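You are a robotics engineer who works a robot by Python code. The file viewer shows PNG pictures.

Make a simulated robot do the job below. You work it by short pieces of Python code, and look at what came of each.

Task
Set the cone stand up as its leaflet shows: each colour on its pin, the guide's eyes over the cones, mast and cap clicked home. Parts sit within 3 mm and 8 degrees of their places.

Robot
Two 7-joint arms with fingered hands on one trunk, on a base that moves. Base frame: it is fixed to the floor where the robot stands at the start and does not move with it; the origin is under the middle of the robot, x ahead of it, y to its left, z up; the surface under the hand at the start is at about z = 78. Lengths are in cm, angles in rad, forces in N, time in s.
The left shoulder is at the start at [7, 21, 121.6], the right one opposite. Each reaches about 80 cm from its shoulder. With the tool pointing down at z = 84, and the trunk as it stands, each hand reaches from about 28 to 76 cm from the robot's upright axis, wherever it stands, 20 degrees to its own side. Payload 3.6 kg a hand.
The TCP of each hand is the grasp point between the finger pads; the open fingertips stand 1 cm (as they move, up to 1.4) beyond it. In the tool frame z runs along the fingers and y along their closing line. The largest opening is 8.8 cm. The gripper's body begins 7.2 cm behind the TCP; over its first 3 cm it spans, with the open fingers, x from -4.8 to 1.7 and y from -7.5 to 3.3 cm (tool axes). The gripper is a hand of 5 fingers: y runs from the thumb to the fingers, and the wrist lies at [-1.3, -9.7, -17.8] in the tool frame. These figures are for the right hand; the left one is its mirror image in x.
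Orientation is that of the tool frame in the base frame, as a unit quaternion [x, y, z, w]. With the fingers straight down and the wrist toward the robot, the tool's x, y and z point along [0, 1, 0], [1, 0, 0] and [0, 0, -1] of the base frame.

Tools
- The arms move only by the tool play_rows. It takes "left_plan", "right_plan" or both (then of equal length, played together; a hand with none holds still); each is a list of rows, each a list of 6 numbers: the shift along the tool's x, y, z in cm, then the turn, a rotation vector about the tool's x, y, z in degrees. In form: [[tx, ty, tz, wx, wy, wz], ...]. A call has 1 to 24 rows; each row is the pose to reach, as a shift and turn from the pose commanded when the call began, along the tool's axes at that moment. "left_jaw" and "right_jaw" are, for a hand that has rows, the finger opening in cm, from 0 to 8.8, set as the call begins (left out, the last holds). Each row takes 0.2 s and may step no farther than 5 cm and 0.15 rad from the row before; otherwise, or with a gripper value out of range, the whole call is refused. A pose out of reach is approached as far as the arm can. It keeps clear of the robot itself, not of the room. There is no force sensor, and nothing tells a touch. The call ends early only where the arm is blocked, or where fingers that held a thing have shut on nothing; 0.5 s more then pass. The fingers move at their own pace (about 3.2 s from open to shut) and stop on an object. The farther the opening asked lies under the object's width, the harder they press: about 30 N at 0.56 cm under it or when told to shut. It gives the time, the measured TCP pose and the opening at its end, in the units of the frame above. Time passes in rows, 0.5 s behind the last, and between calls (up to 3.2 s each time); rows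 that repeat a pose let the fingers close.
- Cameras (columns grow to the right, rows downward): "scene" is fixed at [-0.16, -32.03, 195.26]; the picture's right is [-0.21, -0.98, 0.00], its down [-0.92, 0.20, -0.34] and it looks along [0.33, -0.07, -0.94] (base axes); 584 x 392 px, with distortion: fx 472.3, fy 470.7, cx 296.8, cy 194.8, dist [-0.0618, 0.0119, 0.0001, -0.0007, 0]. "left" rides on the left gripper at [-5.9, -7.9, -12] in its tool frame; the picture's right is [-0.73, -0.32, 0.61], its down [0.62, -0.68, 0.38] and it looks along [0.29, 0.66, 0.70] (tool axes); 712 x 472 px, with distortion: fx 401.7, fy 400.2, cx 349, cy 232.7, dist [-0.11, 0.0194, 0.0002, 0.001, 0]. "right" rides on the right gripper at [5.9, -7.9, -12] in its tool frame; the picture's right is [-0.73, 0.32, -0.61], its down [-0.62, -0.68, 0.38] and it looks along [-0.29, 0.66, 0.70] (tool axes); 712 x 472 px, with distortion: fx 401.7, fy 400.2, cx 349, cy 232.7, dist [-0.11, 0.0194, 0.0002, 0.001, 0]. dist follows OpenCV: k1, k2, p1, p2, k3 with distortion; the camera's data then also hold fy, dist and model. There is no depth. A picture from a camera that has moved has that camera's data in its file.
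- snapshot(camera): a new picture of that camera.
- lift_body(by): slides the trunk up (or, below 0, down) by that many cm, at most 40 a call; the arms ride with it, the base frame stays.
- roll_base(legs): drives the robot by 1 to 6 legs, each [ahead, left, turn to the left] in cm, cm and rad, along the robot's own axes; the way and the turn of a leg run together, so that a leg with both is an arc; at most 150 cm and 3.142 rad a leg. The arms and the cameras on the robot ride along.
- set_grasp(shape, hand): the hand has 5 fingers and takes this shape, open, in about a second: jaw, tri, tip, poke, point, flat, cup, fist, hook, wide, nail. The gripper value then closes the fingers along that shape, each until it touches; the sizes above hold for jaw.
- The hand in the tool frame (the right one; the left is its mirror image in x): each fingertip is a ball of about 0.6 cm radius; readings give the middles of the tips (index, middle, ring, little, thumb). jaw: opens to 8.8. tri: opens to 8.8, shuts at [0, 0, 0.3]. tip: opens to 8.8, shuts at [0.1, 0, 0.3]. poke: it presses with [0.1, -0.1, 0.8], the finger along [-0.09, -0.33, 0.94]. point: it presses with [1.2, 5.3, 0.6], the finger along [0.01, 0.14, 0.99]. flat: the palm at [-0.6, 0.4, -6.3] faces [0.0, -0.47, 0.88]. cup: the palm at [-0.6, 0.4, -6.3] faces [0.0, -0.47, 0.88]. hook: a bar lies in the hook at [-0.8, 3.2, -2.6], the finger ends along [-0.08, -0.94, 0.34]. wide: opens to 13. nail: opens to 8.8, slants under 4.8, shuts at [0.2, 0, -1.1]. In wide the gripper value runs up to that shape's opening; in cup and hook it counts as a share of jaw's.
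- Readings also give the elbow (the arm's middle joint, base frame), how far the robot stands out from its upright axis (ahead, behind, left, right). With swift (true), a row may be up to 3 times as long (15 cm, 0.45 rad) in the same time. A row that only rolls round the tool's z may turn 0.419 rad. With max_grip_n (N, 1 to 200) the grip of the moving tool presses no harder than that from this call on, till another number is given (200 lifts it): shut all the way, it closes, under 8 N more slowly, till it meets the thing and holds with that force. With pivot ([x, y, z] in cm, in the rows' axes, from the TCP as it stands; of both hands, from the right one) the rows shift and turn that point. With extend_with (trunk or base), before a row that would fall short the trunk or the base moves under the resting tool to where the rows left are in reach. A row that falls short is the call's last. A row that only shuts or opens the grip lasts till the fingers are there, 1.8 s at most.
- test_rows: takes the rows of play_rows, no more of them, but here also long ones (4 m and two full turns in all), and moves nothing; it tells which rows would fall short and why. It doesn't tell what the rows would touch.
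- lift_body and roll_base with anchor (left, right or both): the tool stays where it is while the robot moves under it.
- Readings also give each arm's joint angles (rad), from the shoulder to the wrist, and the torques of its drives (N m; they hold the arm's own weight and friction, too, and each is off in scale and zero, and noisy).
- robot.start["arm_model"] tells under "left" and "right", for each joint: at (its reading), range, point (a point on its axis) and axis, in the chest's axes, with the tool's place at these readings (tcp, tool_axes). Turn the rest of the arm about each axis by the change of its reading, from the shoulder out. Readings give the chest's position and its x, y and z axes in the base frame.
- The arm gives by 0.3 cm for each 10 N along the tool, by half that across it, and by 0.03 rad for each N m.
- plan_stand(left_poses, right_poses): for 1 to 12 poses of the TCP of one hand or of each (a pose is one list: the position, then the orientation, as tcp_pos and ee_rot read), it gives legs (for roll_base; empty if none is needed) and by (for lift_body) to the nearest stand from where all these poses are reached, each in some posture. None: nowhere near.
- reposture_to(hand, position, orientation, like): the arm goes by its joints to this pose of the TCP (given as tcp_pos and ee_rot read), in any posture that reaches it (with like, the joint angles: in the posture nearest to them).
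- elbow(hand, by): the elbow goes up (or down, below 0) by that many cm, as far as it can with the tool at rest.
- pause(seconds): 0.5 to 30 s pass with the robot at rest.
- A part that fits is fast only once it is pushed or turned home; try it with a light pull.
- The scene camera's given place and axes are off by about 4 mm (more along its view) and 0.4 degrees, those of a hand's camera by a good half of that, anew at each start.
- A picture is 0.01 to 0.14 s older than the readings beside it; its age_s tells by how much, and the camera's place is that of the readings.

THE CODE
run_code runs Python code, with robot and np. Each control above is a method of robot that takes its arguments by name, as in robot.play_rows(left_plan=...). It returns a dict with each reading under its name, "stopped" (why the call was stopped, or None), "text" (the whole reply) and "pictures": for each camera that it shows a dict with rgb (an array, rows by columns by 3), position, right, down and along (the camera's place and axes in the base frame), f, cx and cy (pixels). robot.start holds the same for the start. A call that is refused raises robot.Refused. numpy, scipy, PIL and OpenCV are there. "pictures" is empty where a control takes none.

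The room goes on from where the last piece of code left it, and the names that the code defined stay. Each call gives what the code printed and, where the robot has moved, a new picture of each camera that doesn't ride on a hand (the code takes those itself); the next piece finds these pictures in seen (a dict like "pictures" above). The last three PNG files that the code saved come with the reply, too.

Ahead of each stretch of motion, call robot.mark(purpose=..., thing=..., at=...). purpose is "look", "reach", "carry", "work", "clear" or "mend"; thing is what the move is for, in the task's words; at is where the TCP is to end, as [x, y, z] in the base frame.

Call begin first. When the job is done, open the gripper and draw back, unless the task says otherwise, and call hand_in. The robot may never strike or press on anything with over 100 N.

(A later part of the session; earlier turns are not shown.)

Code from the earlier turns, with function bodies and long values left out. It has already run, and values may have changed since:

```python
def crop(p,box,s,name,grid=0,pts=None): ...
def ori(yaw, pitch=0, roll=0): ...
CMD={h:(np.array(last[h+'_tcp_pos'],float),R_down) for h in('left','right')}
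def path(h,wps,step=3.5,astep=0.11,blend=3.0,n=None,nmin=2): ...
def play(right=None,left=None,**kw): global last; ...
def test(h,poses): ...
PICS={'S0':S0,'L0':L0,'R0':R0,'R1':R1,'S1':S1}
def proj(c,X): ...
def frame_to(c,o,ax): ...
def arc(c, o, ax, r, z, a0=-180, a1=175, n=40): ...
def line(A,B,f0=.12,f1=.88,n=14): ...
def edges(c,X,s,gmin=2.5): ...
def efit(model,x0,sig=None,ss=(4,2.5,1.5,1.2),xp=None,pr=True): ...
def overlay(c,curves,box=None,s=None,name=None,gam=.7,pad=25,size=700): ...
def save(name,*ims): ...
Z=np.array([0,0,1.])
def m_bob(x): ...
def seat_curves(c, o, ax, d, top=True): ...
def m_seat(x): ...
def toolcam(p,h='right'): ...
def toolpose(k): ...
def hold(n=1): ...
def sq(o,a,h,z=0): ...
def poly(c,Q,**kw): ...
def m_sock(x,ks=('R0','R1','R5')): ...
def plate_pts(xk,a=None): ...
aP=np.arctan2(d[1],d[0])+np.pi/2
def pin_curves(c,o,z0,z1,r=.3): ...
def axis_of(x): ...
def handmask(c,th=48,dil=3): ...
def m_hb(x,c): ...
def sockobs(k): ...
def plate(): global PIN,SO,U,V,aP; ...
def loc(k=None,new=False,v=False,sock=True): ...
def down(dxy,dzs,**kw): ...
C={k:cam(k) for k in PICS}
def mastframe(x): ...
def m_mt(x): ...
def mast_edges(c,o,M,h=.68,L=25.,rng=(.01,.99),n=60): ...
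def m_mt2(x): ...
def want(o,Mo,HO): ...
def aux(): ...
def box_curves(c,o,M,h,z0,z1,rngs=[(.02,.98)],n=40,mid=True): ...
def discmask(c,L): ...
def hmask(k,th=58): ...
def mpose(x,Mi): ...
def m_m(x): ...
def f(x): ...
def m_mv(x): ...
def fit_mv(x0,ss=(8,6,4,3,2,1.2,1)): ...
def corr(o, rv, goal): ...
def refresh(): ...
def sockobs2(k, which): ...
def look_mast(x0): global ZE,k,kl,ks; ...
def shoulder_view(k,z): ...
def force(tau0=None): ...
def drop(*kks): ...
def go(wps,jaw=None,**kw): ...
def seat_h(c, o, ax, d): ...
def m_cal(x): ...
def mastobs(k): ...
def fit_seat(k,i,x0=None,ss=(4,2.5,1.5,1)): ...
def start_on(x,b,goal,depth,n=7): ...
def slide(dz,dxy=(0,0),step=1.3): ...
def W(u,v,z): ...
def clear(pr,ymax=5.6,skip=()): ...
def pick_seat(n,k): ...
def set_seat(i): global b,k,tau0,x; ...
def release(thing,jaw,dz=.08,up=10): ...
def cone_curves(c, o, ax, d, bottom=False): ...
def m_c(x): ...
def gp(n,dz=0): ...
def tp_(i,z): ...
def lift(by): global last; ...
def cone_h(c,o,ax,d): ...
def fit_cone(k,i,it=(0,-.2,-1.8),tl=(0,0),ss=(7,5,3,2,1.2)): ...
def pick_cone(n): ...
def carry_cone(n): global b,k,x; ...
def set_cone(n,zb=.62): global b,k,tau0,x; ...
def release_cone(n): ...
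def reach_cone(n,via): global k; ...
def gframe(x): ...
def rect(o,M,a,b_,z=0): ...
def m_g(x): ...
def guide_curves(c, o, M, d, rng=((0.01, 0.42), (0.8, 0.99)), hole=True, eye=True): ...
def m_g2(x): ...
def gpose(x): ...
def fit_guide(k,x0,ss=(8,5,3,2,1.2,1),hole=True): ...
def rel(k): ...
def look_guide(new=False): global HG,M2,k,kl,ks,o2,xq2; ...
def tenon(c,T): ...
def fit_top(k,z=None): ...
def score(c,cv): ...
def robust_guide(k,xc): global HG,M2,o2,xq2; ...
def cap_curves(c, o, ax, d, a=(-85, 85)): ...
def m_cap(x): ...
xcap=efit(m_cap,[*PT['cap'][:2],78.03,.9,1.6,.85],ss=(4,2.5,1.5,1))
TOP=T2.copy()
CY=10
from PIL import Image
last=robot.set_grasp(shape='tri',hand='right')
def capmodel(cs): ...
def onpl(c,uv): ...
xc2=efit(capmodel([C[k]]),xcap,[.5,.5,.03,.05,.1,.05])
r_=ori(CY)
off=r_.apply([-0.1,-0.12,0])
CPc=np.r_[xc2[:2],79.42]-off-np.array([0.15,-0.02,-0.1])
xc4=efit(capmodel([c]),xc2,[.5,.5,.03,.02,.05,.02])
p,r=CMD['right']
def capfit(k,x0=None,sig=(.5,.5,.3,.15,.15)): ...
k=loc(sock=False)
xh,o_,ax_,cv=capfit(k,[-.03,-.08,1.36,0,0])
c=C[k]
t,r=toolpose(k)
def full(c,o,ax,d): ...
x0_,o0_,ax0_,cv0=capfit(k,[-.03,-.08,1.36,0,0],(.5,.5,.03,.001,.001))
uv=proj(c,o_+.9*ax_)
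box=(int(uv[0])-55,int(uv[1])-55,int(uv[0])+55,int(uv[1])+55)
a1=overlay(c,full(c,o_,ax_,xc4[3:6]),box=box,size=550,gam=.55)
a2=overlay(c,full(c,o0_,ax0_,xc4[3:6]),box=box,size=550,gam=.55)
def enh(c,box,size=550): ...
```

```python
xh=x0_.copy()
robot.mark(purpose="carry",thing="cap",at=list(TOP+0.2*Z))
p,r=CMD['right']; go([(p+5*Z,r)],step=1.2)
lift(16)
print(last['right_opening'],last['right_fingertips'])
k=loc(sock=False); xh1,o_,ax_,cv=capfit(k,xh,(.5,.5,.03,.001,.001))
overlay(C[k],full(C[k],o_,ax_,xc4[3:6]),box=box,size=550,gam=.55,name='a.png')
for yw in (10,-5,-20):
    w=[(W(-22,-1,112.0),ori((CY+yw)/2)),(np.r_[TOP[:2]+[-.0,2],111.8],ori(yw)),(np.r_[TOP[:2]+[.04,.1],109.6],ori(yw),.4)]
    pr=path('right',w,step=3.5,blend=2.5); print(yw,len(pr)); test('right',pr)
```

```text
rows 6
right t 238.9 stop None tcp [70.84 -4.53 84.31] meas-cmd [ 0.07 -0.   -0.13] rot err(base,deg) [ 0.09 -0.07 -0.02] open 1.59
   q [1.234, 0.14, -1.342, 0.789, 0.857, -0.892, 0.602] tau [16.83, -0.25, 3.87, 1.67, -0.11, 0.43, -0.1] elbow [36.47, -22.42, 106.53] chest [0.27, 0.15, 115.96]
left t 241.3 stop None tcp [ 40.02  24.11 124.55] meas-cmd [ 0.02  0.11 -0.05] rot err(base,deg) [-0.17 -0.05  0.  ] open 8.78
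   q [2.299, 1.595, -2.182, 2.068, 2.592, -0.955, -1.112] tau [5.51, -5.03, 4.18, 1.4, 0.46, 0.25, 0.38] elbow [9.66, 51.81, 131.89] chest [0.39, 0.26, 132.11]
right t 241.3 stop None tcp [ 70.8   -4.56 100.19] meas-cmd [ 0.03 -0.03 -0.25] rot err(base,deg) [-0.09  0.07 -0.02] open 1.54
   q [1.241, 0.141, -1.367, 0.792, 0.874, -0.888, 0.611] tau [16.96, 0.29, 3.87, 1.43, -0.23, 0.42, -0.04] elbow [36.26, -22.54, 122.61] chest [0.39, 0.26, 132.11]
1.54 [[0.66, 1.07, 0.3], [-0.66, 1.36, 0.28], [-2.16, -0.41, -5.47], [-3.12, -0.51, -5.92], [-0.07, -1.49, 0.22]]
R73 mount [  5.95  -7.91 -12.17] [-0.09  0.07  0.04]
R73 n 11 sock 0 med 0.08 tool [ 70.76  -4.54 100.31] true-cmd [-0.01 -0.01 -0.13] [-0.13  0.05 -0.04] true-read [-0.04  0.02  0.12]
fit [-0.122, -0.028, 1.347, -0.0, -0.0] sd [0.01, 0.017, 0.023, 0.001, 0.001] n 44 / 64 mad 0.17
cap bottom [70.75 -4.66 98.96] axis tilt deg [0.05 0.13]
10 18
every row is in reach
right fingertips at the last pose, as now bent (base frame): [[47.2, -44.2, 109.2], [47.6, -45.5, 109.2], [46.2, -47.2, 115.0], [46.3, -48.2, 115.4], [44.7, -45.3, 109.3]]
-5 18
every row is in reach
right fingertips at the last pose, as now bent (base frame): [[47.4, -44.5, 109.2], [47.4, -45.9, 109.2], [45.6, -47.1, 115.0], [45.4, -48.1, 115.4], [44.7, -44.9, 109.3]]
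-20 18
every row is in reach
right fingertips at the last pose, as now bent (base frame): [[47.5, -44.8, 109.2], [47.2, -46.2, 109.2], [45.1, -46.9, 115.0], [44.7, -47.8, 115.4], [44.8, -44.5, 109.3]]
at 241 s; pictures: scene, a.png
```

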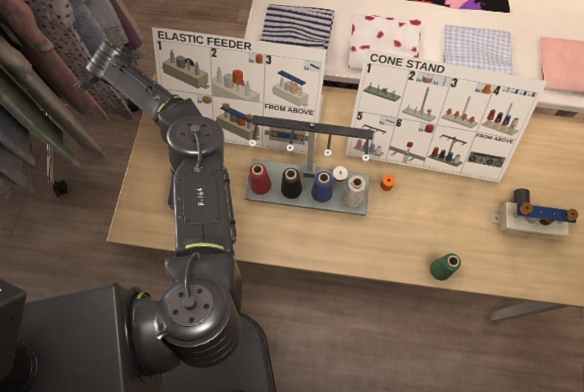

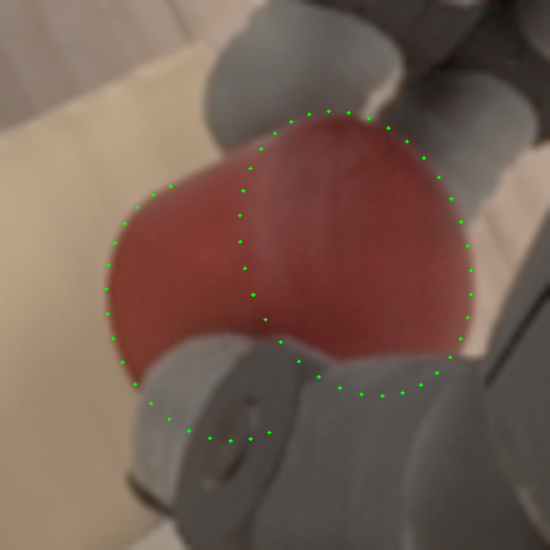

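```python
r_=ori(CY); offh=r_.apply(xh1[:3]); PE=TOP+2.3*Z-offh
w=[(W(-22,-1,112.0),r_),(PE+[0.7,2,1.3],r_),(PE,r_,.4)]
go(w,step=3.5,blend=2.5)
print(last['right_opening'],last['right_fingertips'])
k=loc(sock=False,new=True); ks,kl=aux()
xh2,o_,ax_,cv=capfit(k,xh1,(.5,.5,.03,.001,.001))
c=C[k]
Image.fromarray(C[k]['rgb'].astype(np.uint8)).save('r.png')
uv=proj(c,TOP+1.6*Z); box2=(int(uv[0])-75,int(uv[1])-75,int(uv[0])+75,int(uv[1])+75)
a1=overlay(c,full(c,o_,ax_,xc4[3:6])+tenon(c,TOP),box=box2,size=700,gam=.55)
save('a.png',a1,enh(c,box2,700))
cl=C[kl]; uv=proj(cl,TOP+1.6*Z); box3=(int(uv[0])-30,int(uv[1])-30,int(uv[0])+30,int(uv[1])+30)
save('l.png',overlay(cl,cap_curves(cl,o_,ax_,xc4[3:6])+tenon(cl,TOP),box=box3,size=600),enh(cl,box3,600))
```

```text
rows 18
right t 246.0 stop None tcp [ 46.09 -45.06 110.16] meas-cmd [-0.13 -0.08 -0.09] rot err(base,deg) [ 0.    0.   -0.02] open 1.43
   q [1.066, 1.641, -1.223, 1.871, 1.497, -0.766, 0.094] tau [5.5, 5.88, 5.88, -0.12, -0.06, 0.59, -0.04] elbow [7.86, -51.74, 132.63] chest [0.16, -0.02, 132.12]
1.43 [[0.66, 1.07, 0.3], [-0.79, 1.19, 0.31], [-2.16, -0.41, -5.47], [-3.12, -0.51, -5.92], [-0.04, -1.51, 0.35]]
R74 mount [  5.84  -7.57 -12.02] [-0.01  0.14  0.19]
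R74 n 131 sock 0 med 0.10 tool [ 46.23 -45.01 110.21] true-cmd [ 0.01 -0.03 -0.04] [-0.   -0.01 -0.12] true-read [0.14 0.05 0.05]
L29 mount [ -5.89  -7.87 -12.09] [0.09 0.11 0.05]
L29 n 190 sock 0 med 0.09 tool [ 39.91  23.94 124.69] true-cmd [-0.09 -0.06  0.09] [ 0.03 -0.04  0.02] true-read [ 0.   -0.02 -0.  ]
fit [-0.121, -0.074, 1.326, -0.0, -0.0] sd [0.01, 0.016, 0.022, 0.001, 0.001] n 45 / 64 mad 0.20
cap bottom [ 46.18 -45.14 108.89] axis tilt deg [-0.02 -0.  ]
at 246 s; pictures: scene, r.png, a.png, l.png
```

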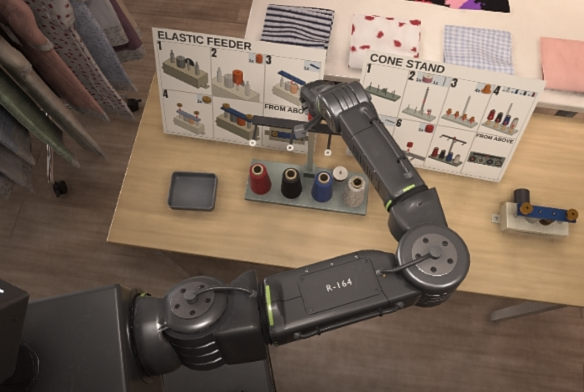

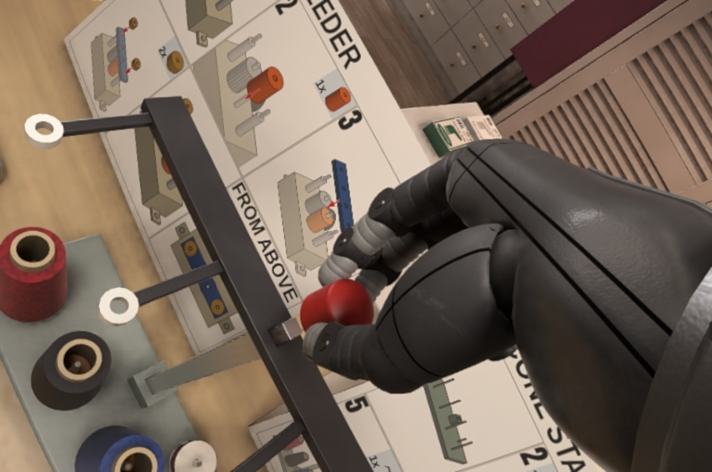

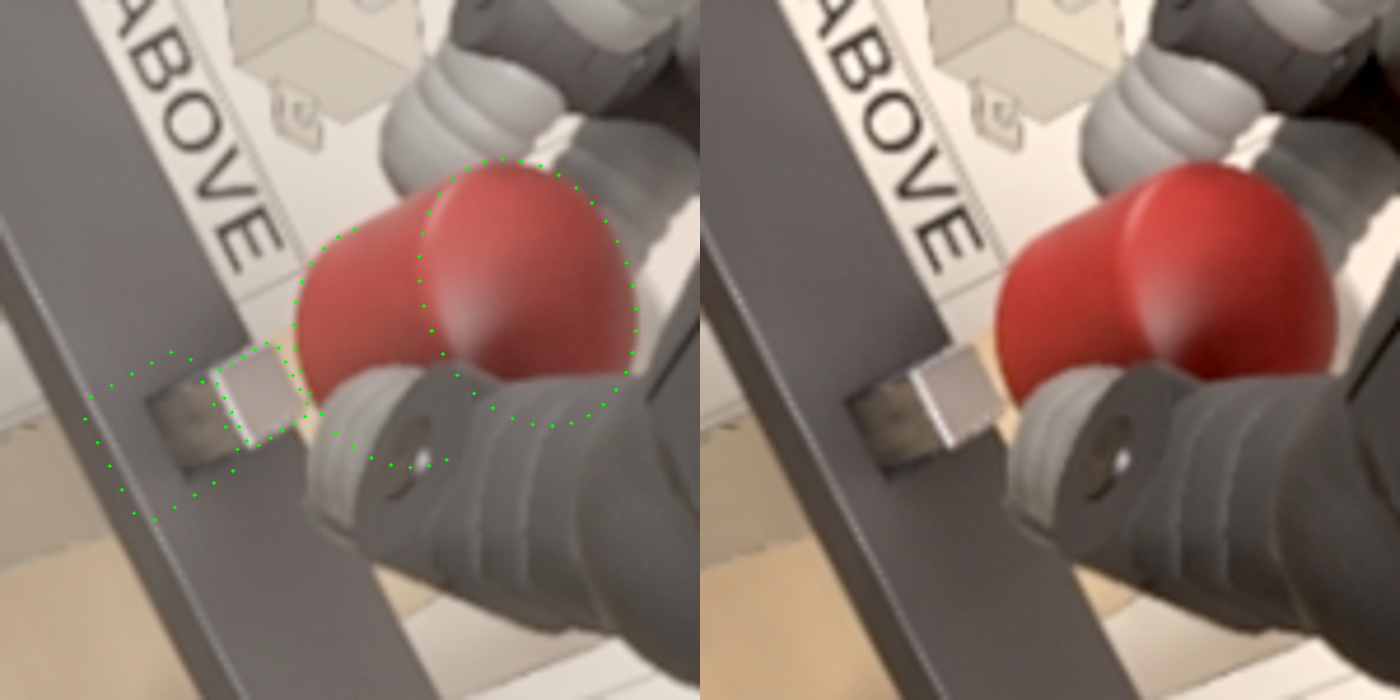

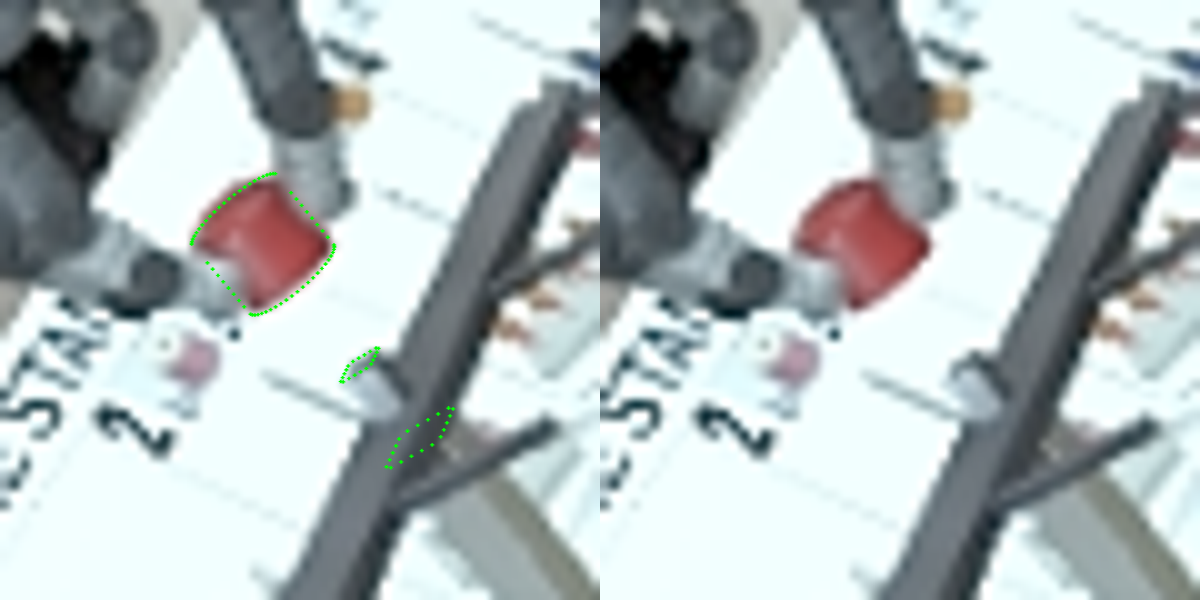

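```python
c=C[k]
Tn=efit(lambda x:poly(c,sq(x,aP,.40),n=6),TOP,[.3,.3,.02],ss=(2,1.5,1.2))
dxy=(Tn-o_)[:2]; print(dxy)
tauA=np.array(last['right_joint torques'])
down(dxy,[.4,1.0,1.6,2.0,2.25,2.5,2.7])
print('F',force(tauA),last['right_opening'],last['right_fingertips'])
def look():
    global k,xh2,o_,ax_,cv,kl,ks
    k=loc(sock=False); ks,kl=aux()
    xh2,o_,ax_,cv=capfit(k,xh2,(.06,.06,.3,.02,.02)); c=C[k]
    uv=proj(c,o_+.3*Z); b=(int(uv[0])-70,int(uv[1])-70,int(uv[0])+70,int(uv[1])+70)
    save('a.png',overlay(c,full(c,o_,ax_,xc4[3:6])+tenon(c,Tn),box=b,size=600,gam=.55),enh(c,b,600))
    cl=C[kl]; uv=proj(cl,TOP+.3*Z); b=(int(uv[0])-25,int(uv[1])-25,int(uv[0])+25,int(uv[1])+25)
    save('l.png',overlay(cl,cap_curves(cl,o_,ax_,xc4[3:6])+tenon(cl,Tn),box=b,size=600),enh(cl,b,600))
look()
```

```text
fit [46.199, -45.066, 106.604] sd [0.013, 0.009, 0.02] n 21 / 24 mad 0.20
[0.02 0.08]
right t 247.9 stop None tcp [ 46.3  -45.01 107.57] meas-cmd [ 0.06 -0.11  0.02] rot err(base,deg) [ 0.    0.   -0.02] open 1.43
   q [1.023, 1.623, -1.26, 1.857, 1.459, -0.691, 0.11] tau [5.58, 7.18, 5.63, 0.03, -0.07, 0.67, -0.03] elbow [8.63, -51.72, 132.1] chest [0.17, -0.02, 132.12]
F [ 0.3   0.25 -0.49] 1.43 [[0.66, 1.07, 0.3], [-0.79, 1.19, 0.31], [-2.16, -0.41, -5.47], [-3.12, -0.51, -5.92], [-0.04, -1.51, 0.35]]
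R75 mount [  6.04  -7.77 -11.94] [-0.    0.15  0.12]
R75 n 108 sock 0 med 0.09 tool [ 46.25 -44.9  107.54] true-cmd [ 0.01  0.01 -0.01] [-0.03  0.   -0.09] true-read [-0.05  0.11 -0.03]
L30 mount [ -5.89  -7.86 -12.1 ] [0.09 0.11 0.05]
L30 n 189 sock 0 med 0.10 tool [ 39.91  23.94 124.69] true-cmd [-0.09 -0.06  0.09] [ 0.04 -0.03  0.02] true-read [ 0.   -0.02  0.  ]
fit [-0.04, -0.137, 1.205, -0.025, -0.025] sd [0.014, 0.02, 0.033, 0.014, 0.015] n 42 / 64 mad 0.18
cap bottom [ 46.12 -44.96 106.33] axis tilt deg [-1.15 -1.65]
at 248 s; pictures: scene, a.png, l.png
```

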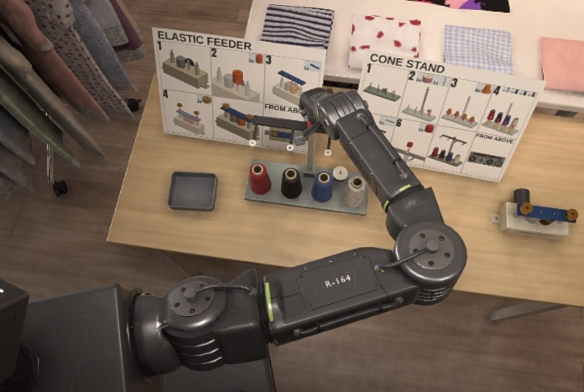

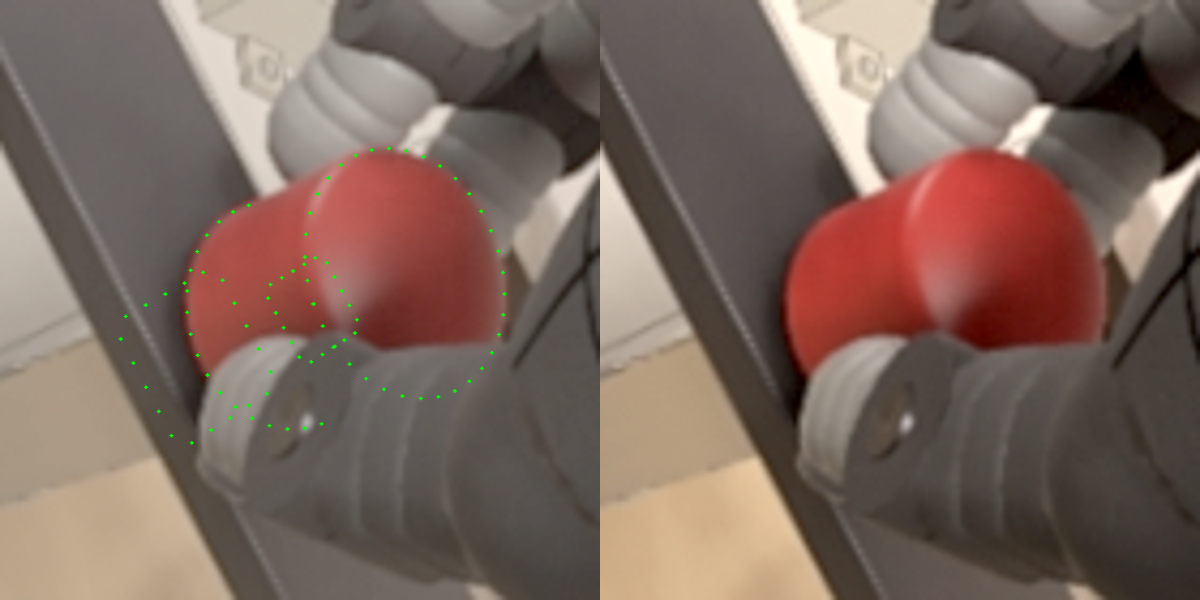

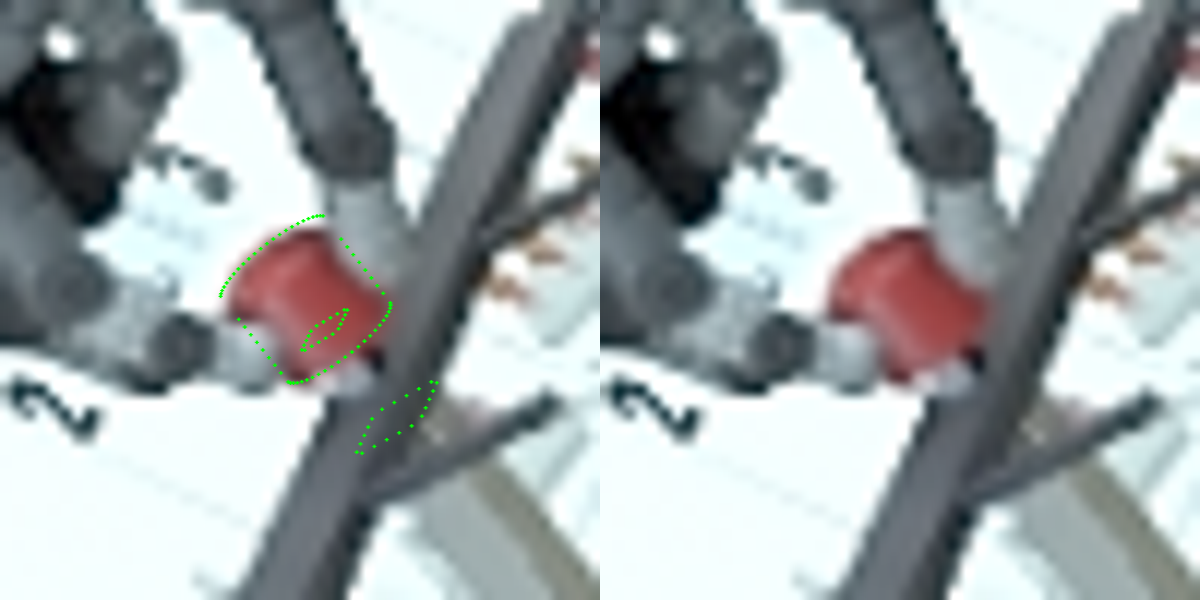

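```python
robot.mark(purpose="work",thing="cap",at=[Tn[0],Tn[1],106.5])
xh2=np.array([-0.121,-0.074,1.326,0,0])
def look():
    global k,xh3,o_,ax_,cv,kl,ks
    k=loc(sock=False); ks,kl=aux()
    xh3,o_,ax_,cv=capfit(k,xh2,(.02,.02,.3,.005,.005)); c=C[k]
    uv=proj(c,o_+.3*Z); b=(int(uv[0])-70,int(uv[1])-70,int(uv[0])+70,int(uv[1])+70)
    save('a.png',overlay(c,full(c,o_,ax_,xc4[3:6]),box=b,size=600,gam=.55),enh(c,b,600))
    cl=C[kl]; uv=proj(cl,TOP+.3*Z); b=(int(uv[0])-25,int(uv[1])-25,int(uv[0])+25,int(uv[1])+25)
    save('l.png',overlay(cl,cap_curves(cl,o_,ax_,xc4[3:6]),box=b,size=600),enh(cl,b,600))
down([0,0],[.2,.45,.7,.85])
print('F',force(tauA),last['right_opening'],last['right_fingertips'])
look()
```

```text
right t 249.1 stop None tcp [ 46.27 -45.01 106.83] meas-cmd [ 0.03 -0.11  0.13] rot err(base,deg) [ 0.01 -0.16 -0.02] open 1.44
   q [1.011, 1.614, -1.269, 1.85, 1.449, -0.672, 0.113] tau [4.55, 5.96, 4.57, 0.0, -0.06, 0.34, -0.04] elbow [8.83, -52.04, 131.96] chest [0.12, 0.02, 132.13]
F [ 0.19 -0.09  2.63] 1.44 [[0.66, 1.07, 0.3], [-0.79, 1.19, 0.31], [-2.16, -0.41, -5.47], [-3.12, -0.51, -5.92], [-0.04, -1.51, 0.35]]
R76 mount [  6.07  -7.86 -12.05] [0.14 0.04 0.08]
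R76 n 102 sock 0 med 0.07 tool [ 46.27 -44.89 106.83] true-cmd [0.02 0.02 0.13] [-0.07 -0.09 -0.08] true-read [-0.    0.12 -0.  ]
L31 mount [ -5.87  -7.86 -12.11] [0.08 0.   0.02]
L31 n 189 sock 0 med 0.09 tool [ 39.87  23.99 124.7 ] true-cmd [-0.13 -0.01  0.1 ] [ 0.01 -0.06  0.02] true-read [-0.01 -0.01  0.01]
fit [-0.11, -0.076, 1.274, -0.001, -0.002] sd [0.01, 0.015, 0.021, 0.005, 0.005] n 41 / 64 mad 0.27
cap bottom [ 46.21 -45.01 105.55] axis tilt deg [-0.19 -0.02]
at 249 s; pictures: scene, a.png, l.png
```

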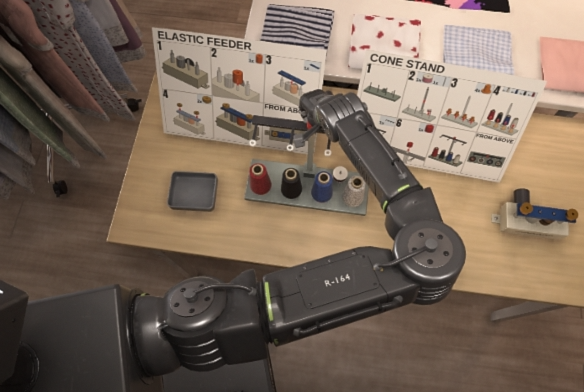

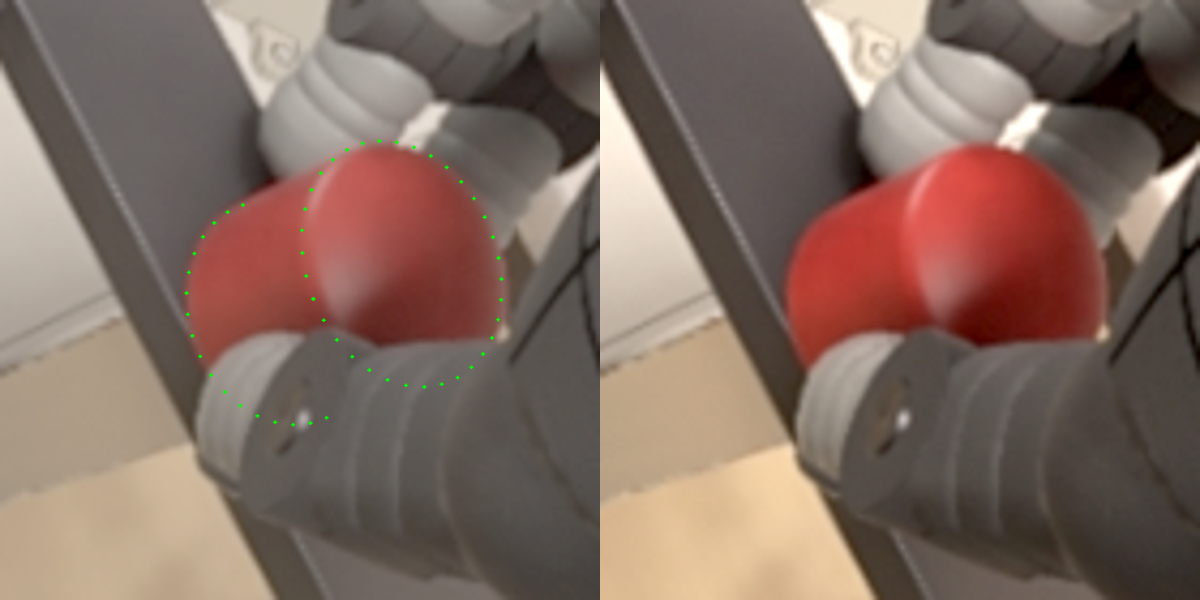

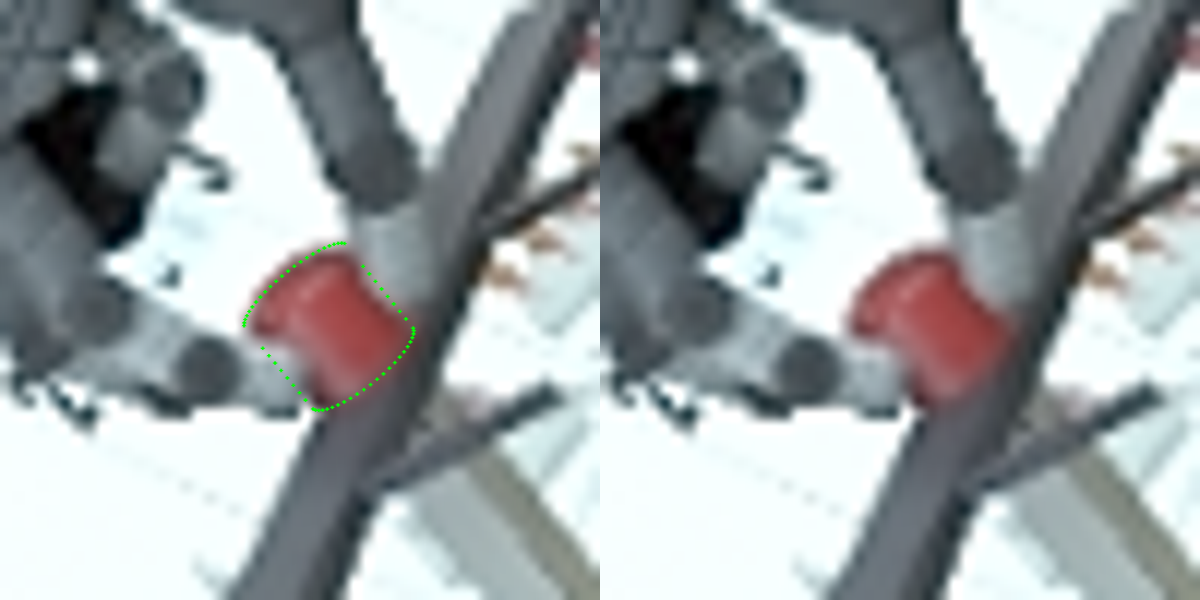

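```python
kA=k; zA=toolpose(k)[0][2]
down([0,0],[.05,.2,.4,.6],right_jaw=0,max_grip_n=15)
print('F',force(tauA),last['right_opening'],last['right_fingertips'])
look(); print('tool sank',zA-toolpose(k)[0][2])
```

```text
right t 250.2 stop None tcp [ 46.18 -44.88 106.57] meas-cmd [-0.06  0.02  0.47] rot err(base,deg) [-0.13 -0.34 -0.18] open 1.37
   q [1.005, 1.611, -1.272, 1.845, 1.445, -0.66, 0.113] tau [1.74, 4.92, 1.63, -0.55, -0.1, -0.41, -0.13] elbow [9.07, -51.69, 132.16] chest [0.04, 0.08, 132.05]
F [ 0.07  0.28 10.13] 1.37 [[0.62, 1.03, 0.22], [-0.65, 1.2, 0.29], [-2.16, -0.41, -5.47], [-3.12, -0.51, -5.92], [0.05, -1.36, 0.22]]
R77 mount [  5.86  -7.87 -12.09] [ 0.04  0.18 -0.16]
R77 n 104 sock 0 med 0.08 tool [ 46.23 -44.86 106.6 ] true-cmd [-0.01  0.05  0.5 ] [-0.13 -0.28 -0.09] true-read [0.05 0.02 0.03]
L32 mount [ -5.8   -8.1  -12.18] [0.05 0.1  0.13]
L32 n 189 sock 0 med 0.09 tool [ 39.84  24.06 124.66] true-cmd [-0.16  0.06  0.06] [-0.03 -0.07  0.02] true-read [0.04 0.2  0.05]
fit [-0.136, -0.08, 1.138, -0.004, -0.004] sd [0.01, 0.014, 0.021, 0.005, 0.005] n 39 / 64 mad 0.24
cap bottom [ 46.18 -45.01 105.46] axis tilt deg [-0.45 -0.12]
tool sank 0.22781242998371454
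at 250 s; pictures: scene, a.png, l.png
```

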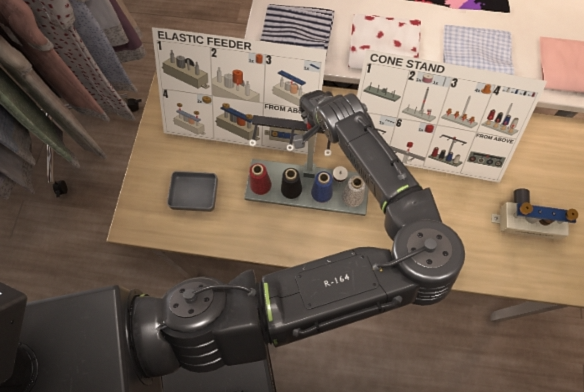

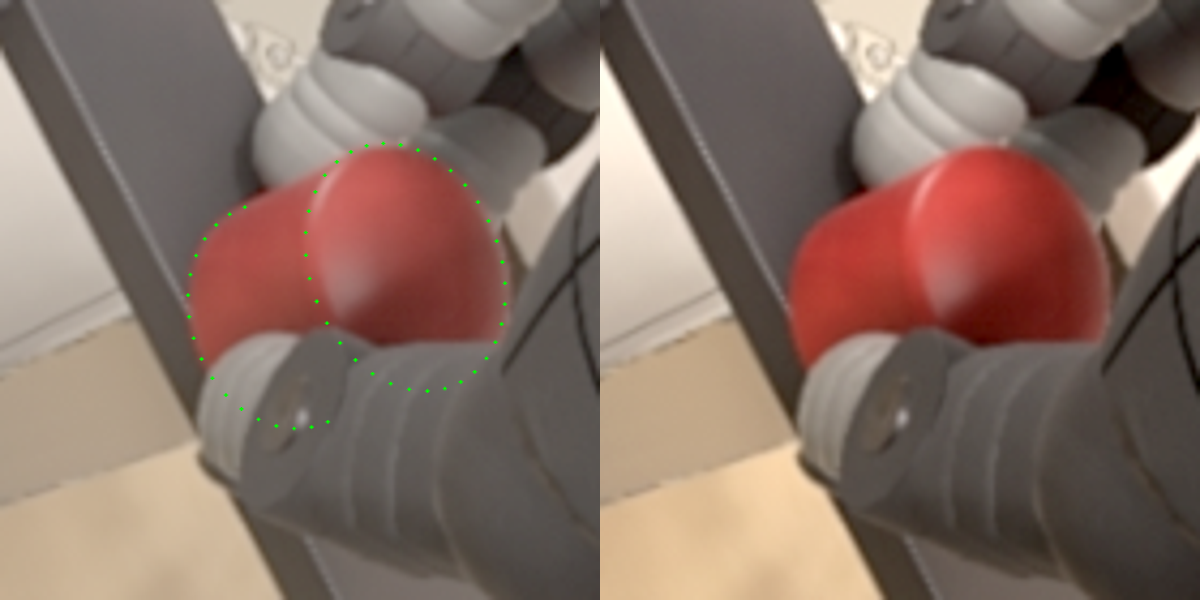

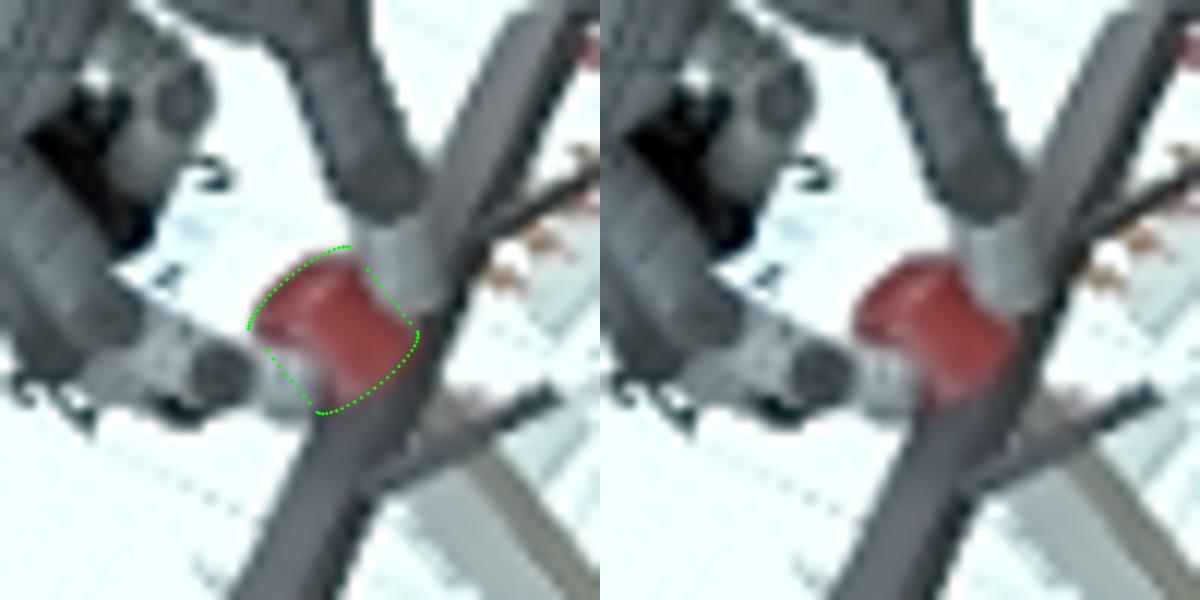

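```python
down([0,0],[.15,.32,.48])
print('F',force(tauA),last['right_opening'],last['right_fingertips'])
look(); print('tool sank',zA-toolpose(k)[0][2]); kB=k; klB=kl
```

```text
right t 251.1 stop None tcp [ 46.1  -44.81 106.48] meas-cmd [-0.14  0.09  0.86] rot err(base,deg) [-0.12 -0.5  -0.18] open 1.37
   q [1.0, 1.609, -1.274, 1.843, 1.44, -0.651, 0.117] tau [-1.46, 4.17, -1.34, 0.01, 0.05, -1.33, -0.15] elbow [9.07, -51.69, 132.16] chest [-0.12, 0.16, 132.12]
F [ 2.16 -0.63 16.36] 1.37 [[0.53, 1.06, 0.31], [-0.76, 1.16, 0.24], [-2.16, -0.41, -5.47], [-3.12, -0.51, -5.92], [0.05, -1.36, 0.22]]
R78 mount [  5.92  -7.78 -11.92] [ 0.01  0.09 -0.01]
R78 n 107 sock 0 med 0.08 tool [ 46.22 -44.81 106.49] true-cmd [-0.03  0.1   0.86] [-0.18 -0.53 -0.13] true-read [0.12 0.   0.01]
L33 mount [ -6.01  -7.84 -11.99] [-0.02  0.02  0.08]
L33 n 190 sock 0 med 0.09 tool [ 39.68  24.17 124.65] true-cmd [-0.32  0.17  0.05] [-0.1  -0.16  0.03] true-read [-0.02 -0.08 -0.  ]
fit [-0.168, -0.08, 1.045, -0.002, -0.002] sd [0.01, 0.015, 0.023, 0.005, 0.005] n 35 / 64 mad 0.24
cap bottom [ 46.17 -44.99 105.44] axis tilt deg [-0.64  0.04]
tool sank 0.3422515323300246
at 251 s; pictures: scene, a.png, l.png
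```

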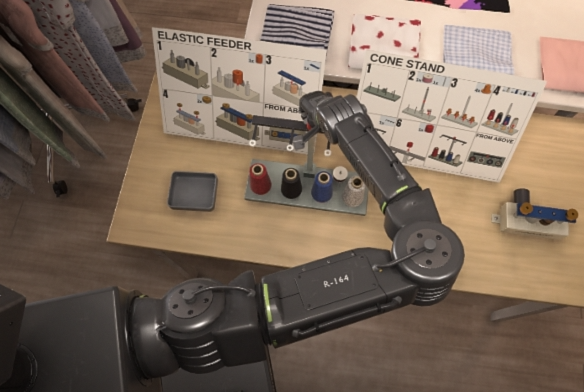

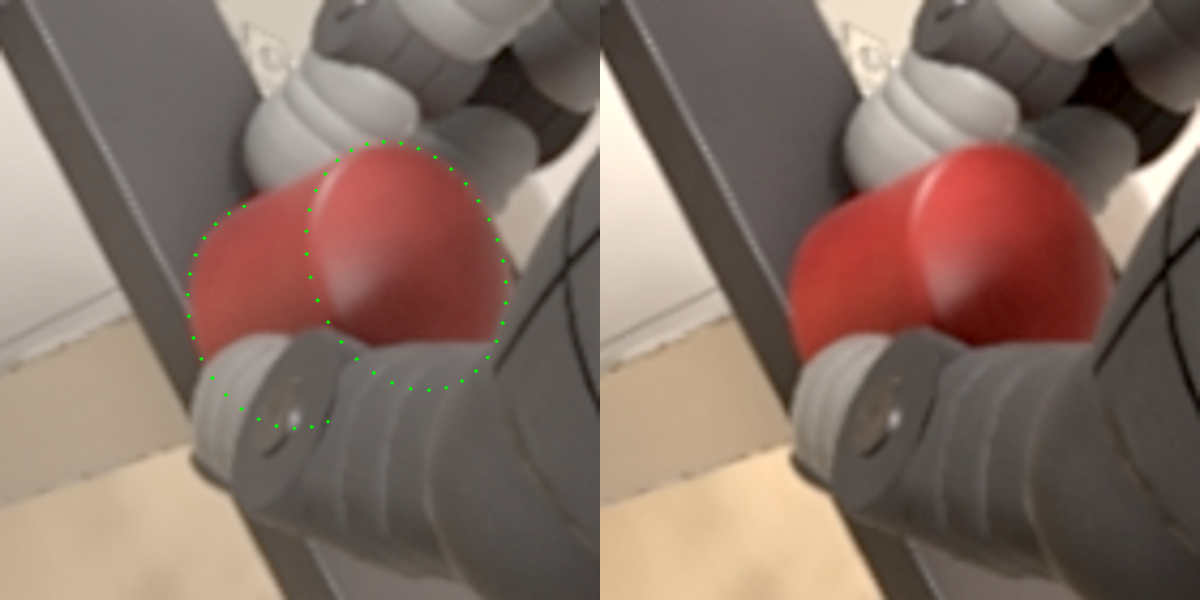

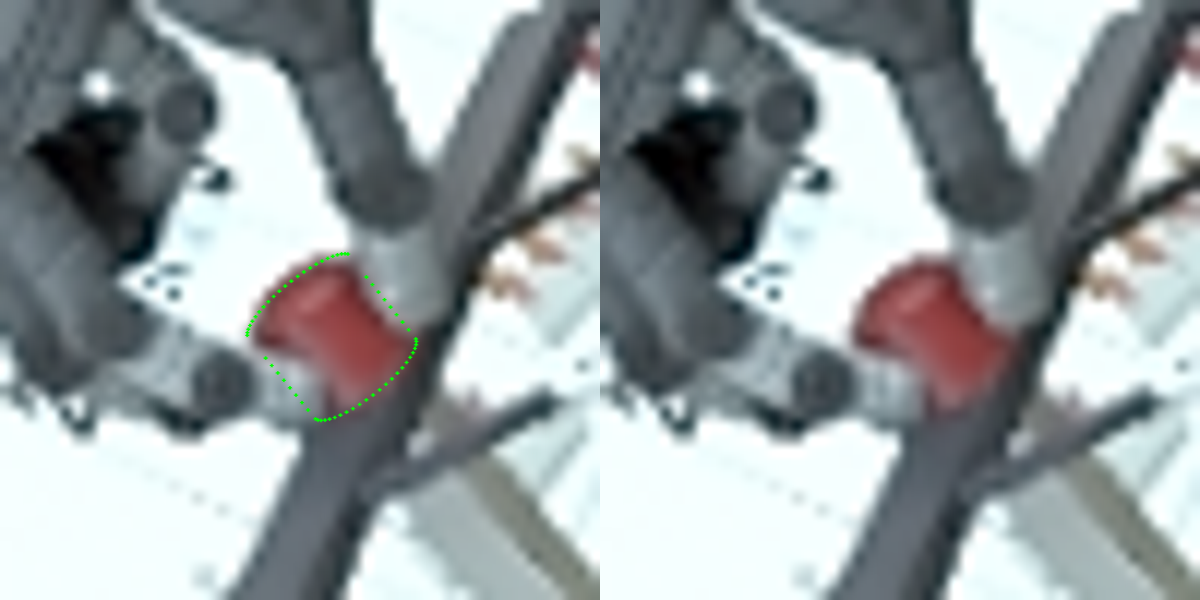

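```python
down([0,0],[-.35,-.75,-1.1,-1.4])
print('F',force(tauA),last['right_opening'],last['right_fingertips'])
look(); print('tool sank',zA-toolpose(k)[0][2])
```

```text
right t 252.3 stop None tcp [ 46.1  -44.82 106.78] meas-cmd [-0.14  0.08 -0.24] rot err(base,deg) [ 0.    0.   -0.02] open 1.26
   q [1.005, 1.616, -1.264, 1.852, 1.452, -0.67, 0.112] tau [7.58, 8.36, 7.7, -0.58, -0.23, 1.04, -0.03] elbow [8.5, -51.65, 132.33] chest [0.2, 0.06, 132.01]
F [ 0.63  1.64 -5.76] 1.26 [[0.71, 1.03, 0.3], [-0.69, 1.17, 0.31], [-2.16, -0.41, -5.47], [-3.12, -0.51, -5.92], [-0.01, -1.47, 0.16]]
R79 mount [  5.88  -7.77 -12.06] [-0.03  0.14 -0.04]
R79 n 104 sock 0 med 0.07 tool [ 46.24 -44.9  106.76] true-cmd [-0.    0.   -0.26] [-0.02 -0.02 -0.02] true-read [ 0.14 -0.08 -0.02]
L34 mount [ -6.02  -8.03 -11.88] [0.02 0.19 0.06]
L34 n 191 sock 0 med 0.09 tool [ 39.91  23.95 124.67] true-cmd [-0.09 -0.05  0.07] [ 0.03 -0.06  0.03] true-read [-0.02  0.03 -0.12]
fit [-0.117, -0.074, 1.296, -0.002, -0.003] sd [0.01, 0.015, 0.021, 0.005, 0.005] n 42 / 64 mad 0.23
cap bottom [ 46.19 -45.03 105.46] axis tilt deg [-0.15 -0.11]
tool sank 0.06744950939756222
at 252 s; pictures: scene, a.png, l.png
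```

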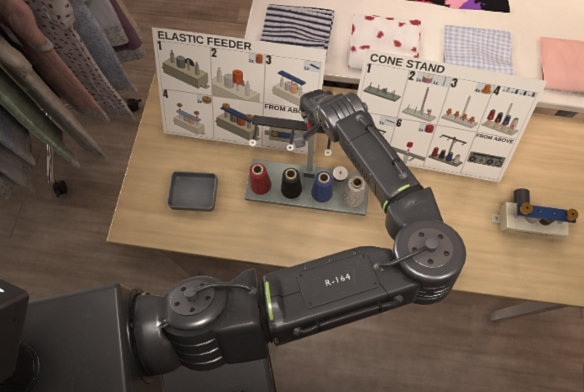

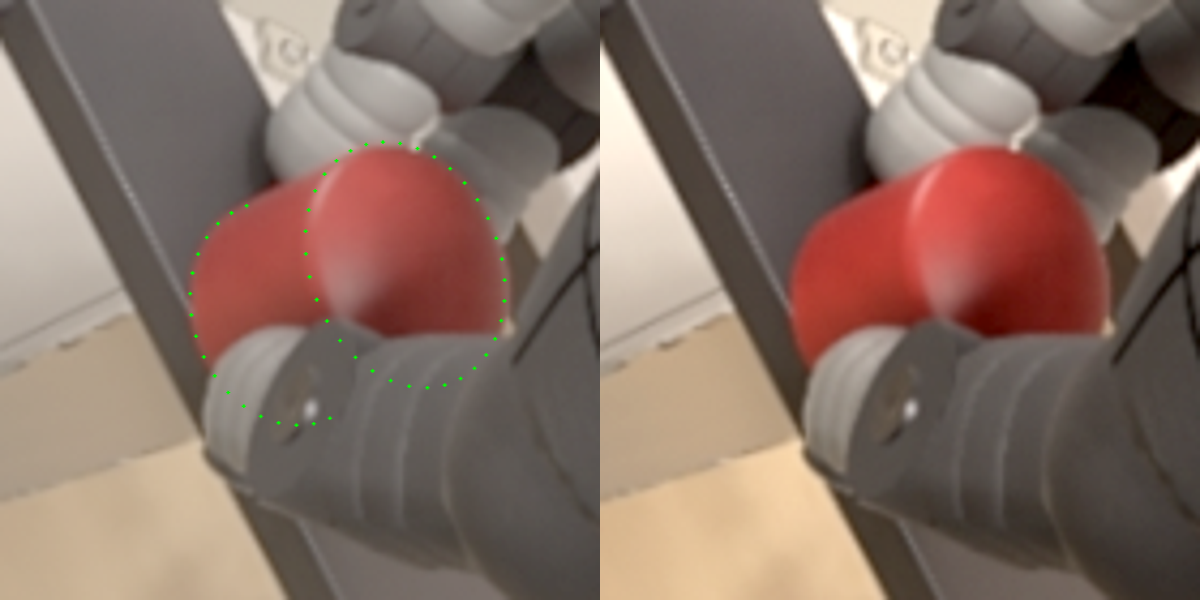

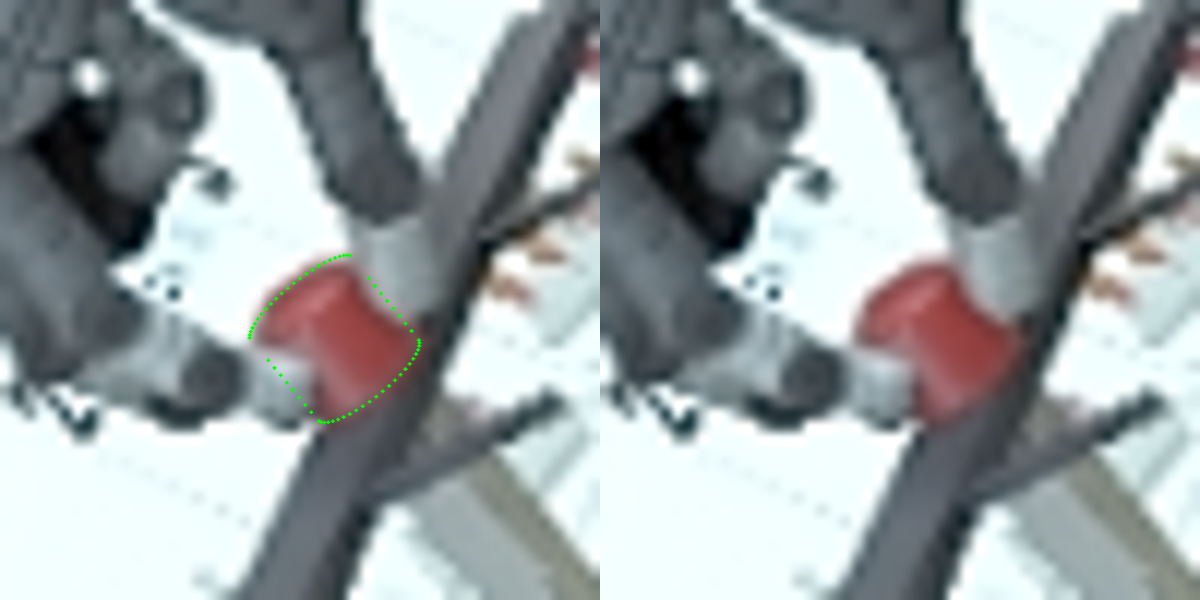

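```python
p,r=CMD['right']; PF=np.array([34.,-52.,118.])
robot.mark(purpose="clear",thing="cap",at=list(PF))
play(right=[(p-.2*Z,r),(p-.28*Z,r)],right_jaw=4.5)
print(last['right_opening'],last['right_fingertips'])
assert last['right_opening']>2.8
go([(p+6*Z,r,.55),(PF,ori(0))],jaw=6,step=3.5,blend=2)
k=loc(sock=False,new=True); ks,kl=aux()
Image.fromarray(C[k]['rgb'].astype(np.uint8)).resize((1068,708),Image.LANCZOS).save('r.png')
crop(C[ks],(230,40,560,230),4,'s.png'); crop(C[kl],(420,80,620,300),4,'l.png');
```

```text
right t 253.3 stop None tcp [ 46.14 -44.86 106.75] meas-cmd [-0.1   0.04  0.01] rot err(base,deg) [-0.09  0.07 -0.18] open 2.83
   q [1.004, 1.614, -1.264, 1.848, 1.449, -0.668, 0.113] tau [5.75, 6.46, 5.56, -0.41, -0.03, 0.65, -0.07] elbow [8.76, -51.8, 132.06] chest [0.18, 0.05, 132.03]
2.83 [[0.69, 2.08, 0.44], [-0.71, 2.12, 0.36], [-2.18, -0.51, -5.24], [-3.1, -0.64, -5.66], [0.03, -2.32, 0.31]]
rows 10
right t 256.2 stop None tcp [ 33.93 -51.86 117.88] meas-cmd [-0.07  0.14 -0.12] rot err(base,deg) [ 0.   -0.16  0.16] open 6.24
   q [1.272, 2.087, -1.286, 2.03, 1.744, -0.88, -0.056] tau [1.32, 3.75, 5.48, -1.17, 0.0, 0.52, -0.03] elbow [-5.01, -49.11, 136.86] chest [0.15, -0.0, 132.04]
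R80 mount [  5.89  -7.85 -12.13] [0.13 0.05 0.01]
R80 n 119 sock 0 med 0.08 tool [ 33.93 -51.93 117.95] true-cmd [-0.07  0.07 -0.05] [-0.11 -0.12  0.12] true-read [ 0.   -0.07  0.07]
L35 mount [ -6.    -8.02 -11.87] [0.01 0.17 0.06]
L35 n 202 sock 0 med 0.10 tool [ 39.87  23.94 124.68] true-cmd [-0.13 -0.06  0.08] [ 0.03 -0.05  0.02] true-read [-0.02  0.02 -0.1 ]
at 256 s; pictures: scene, r.png, s.png, l.png
```

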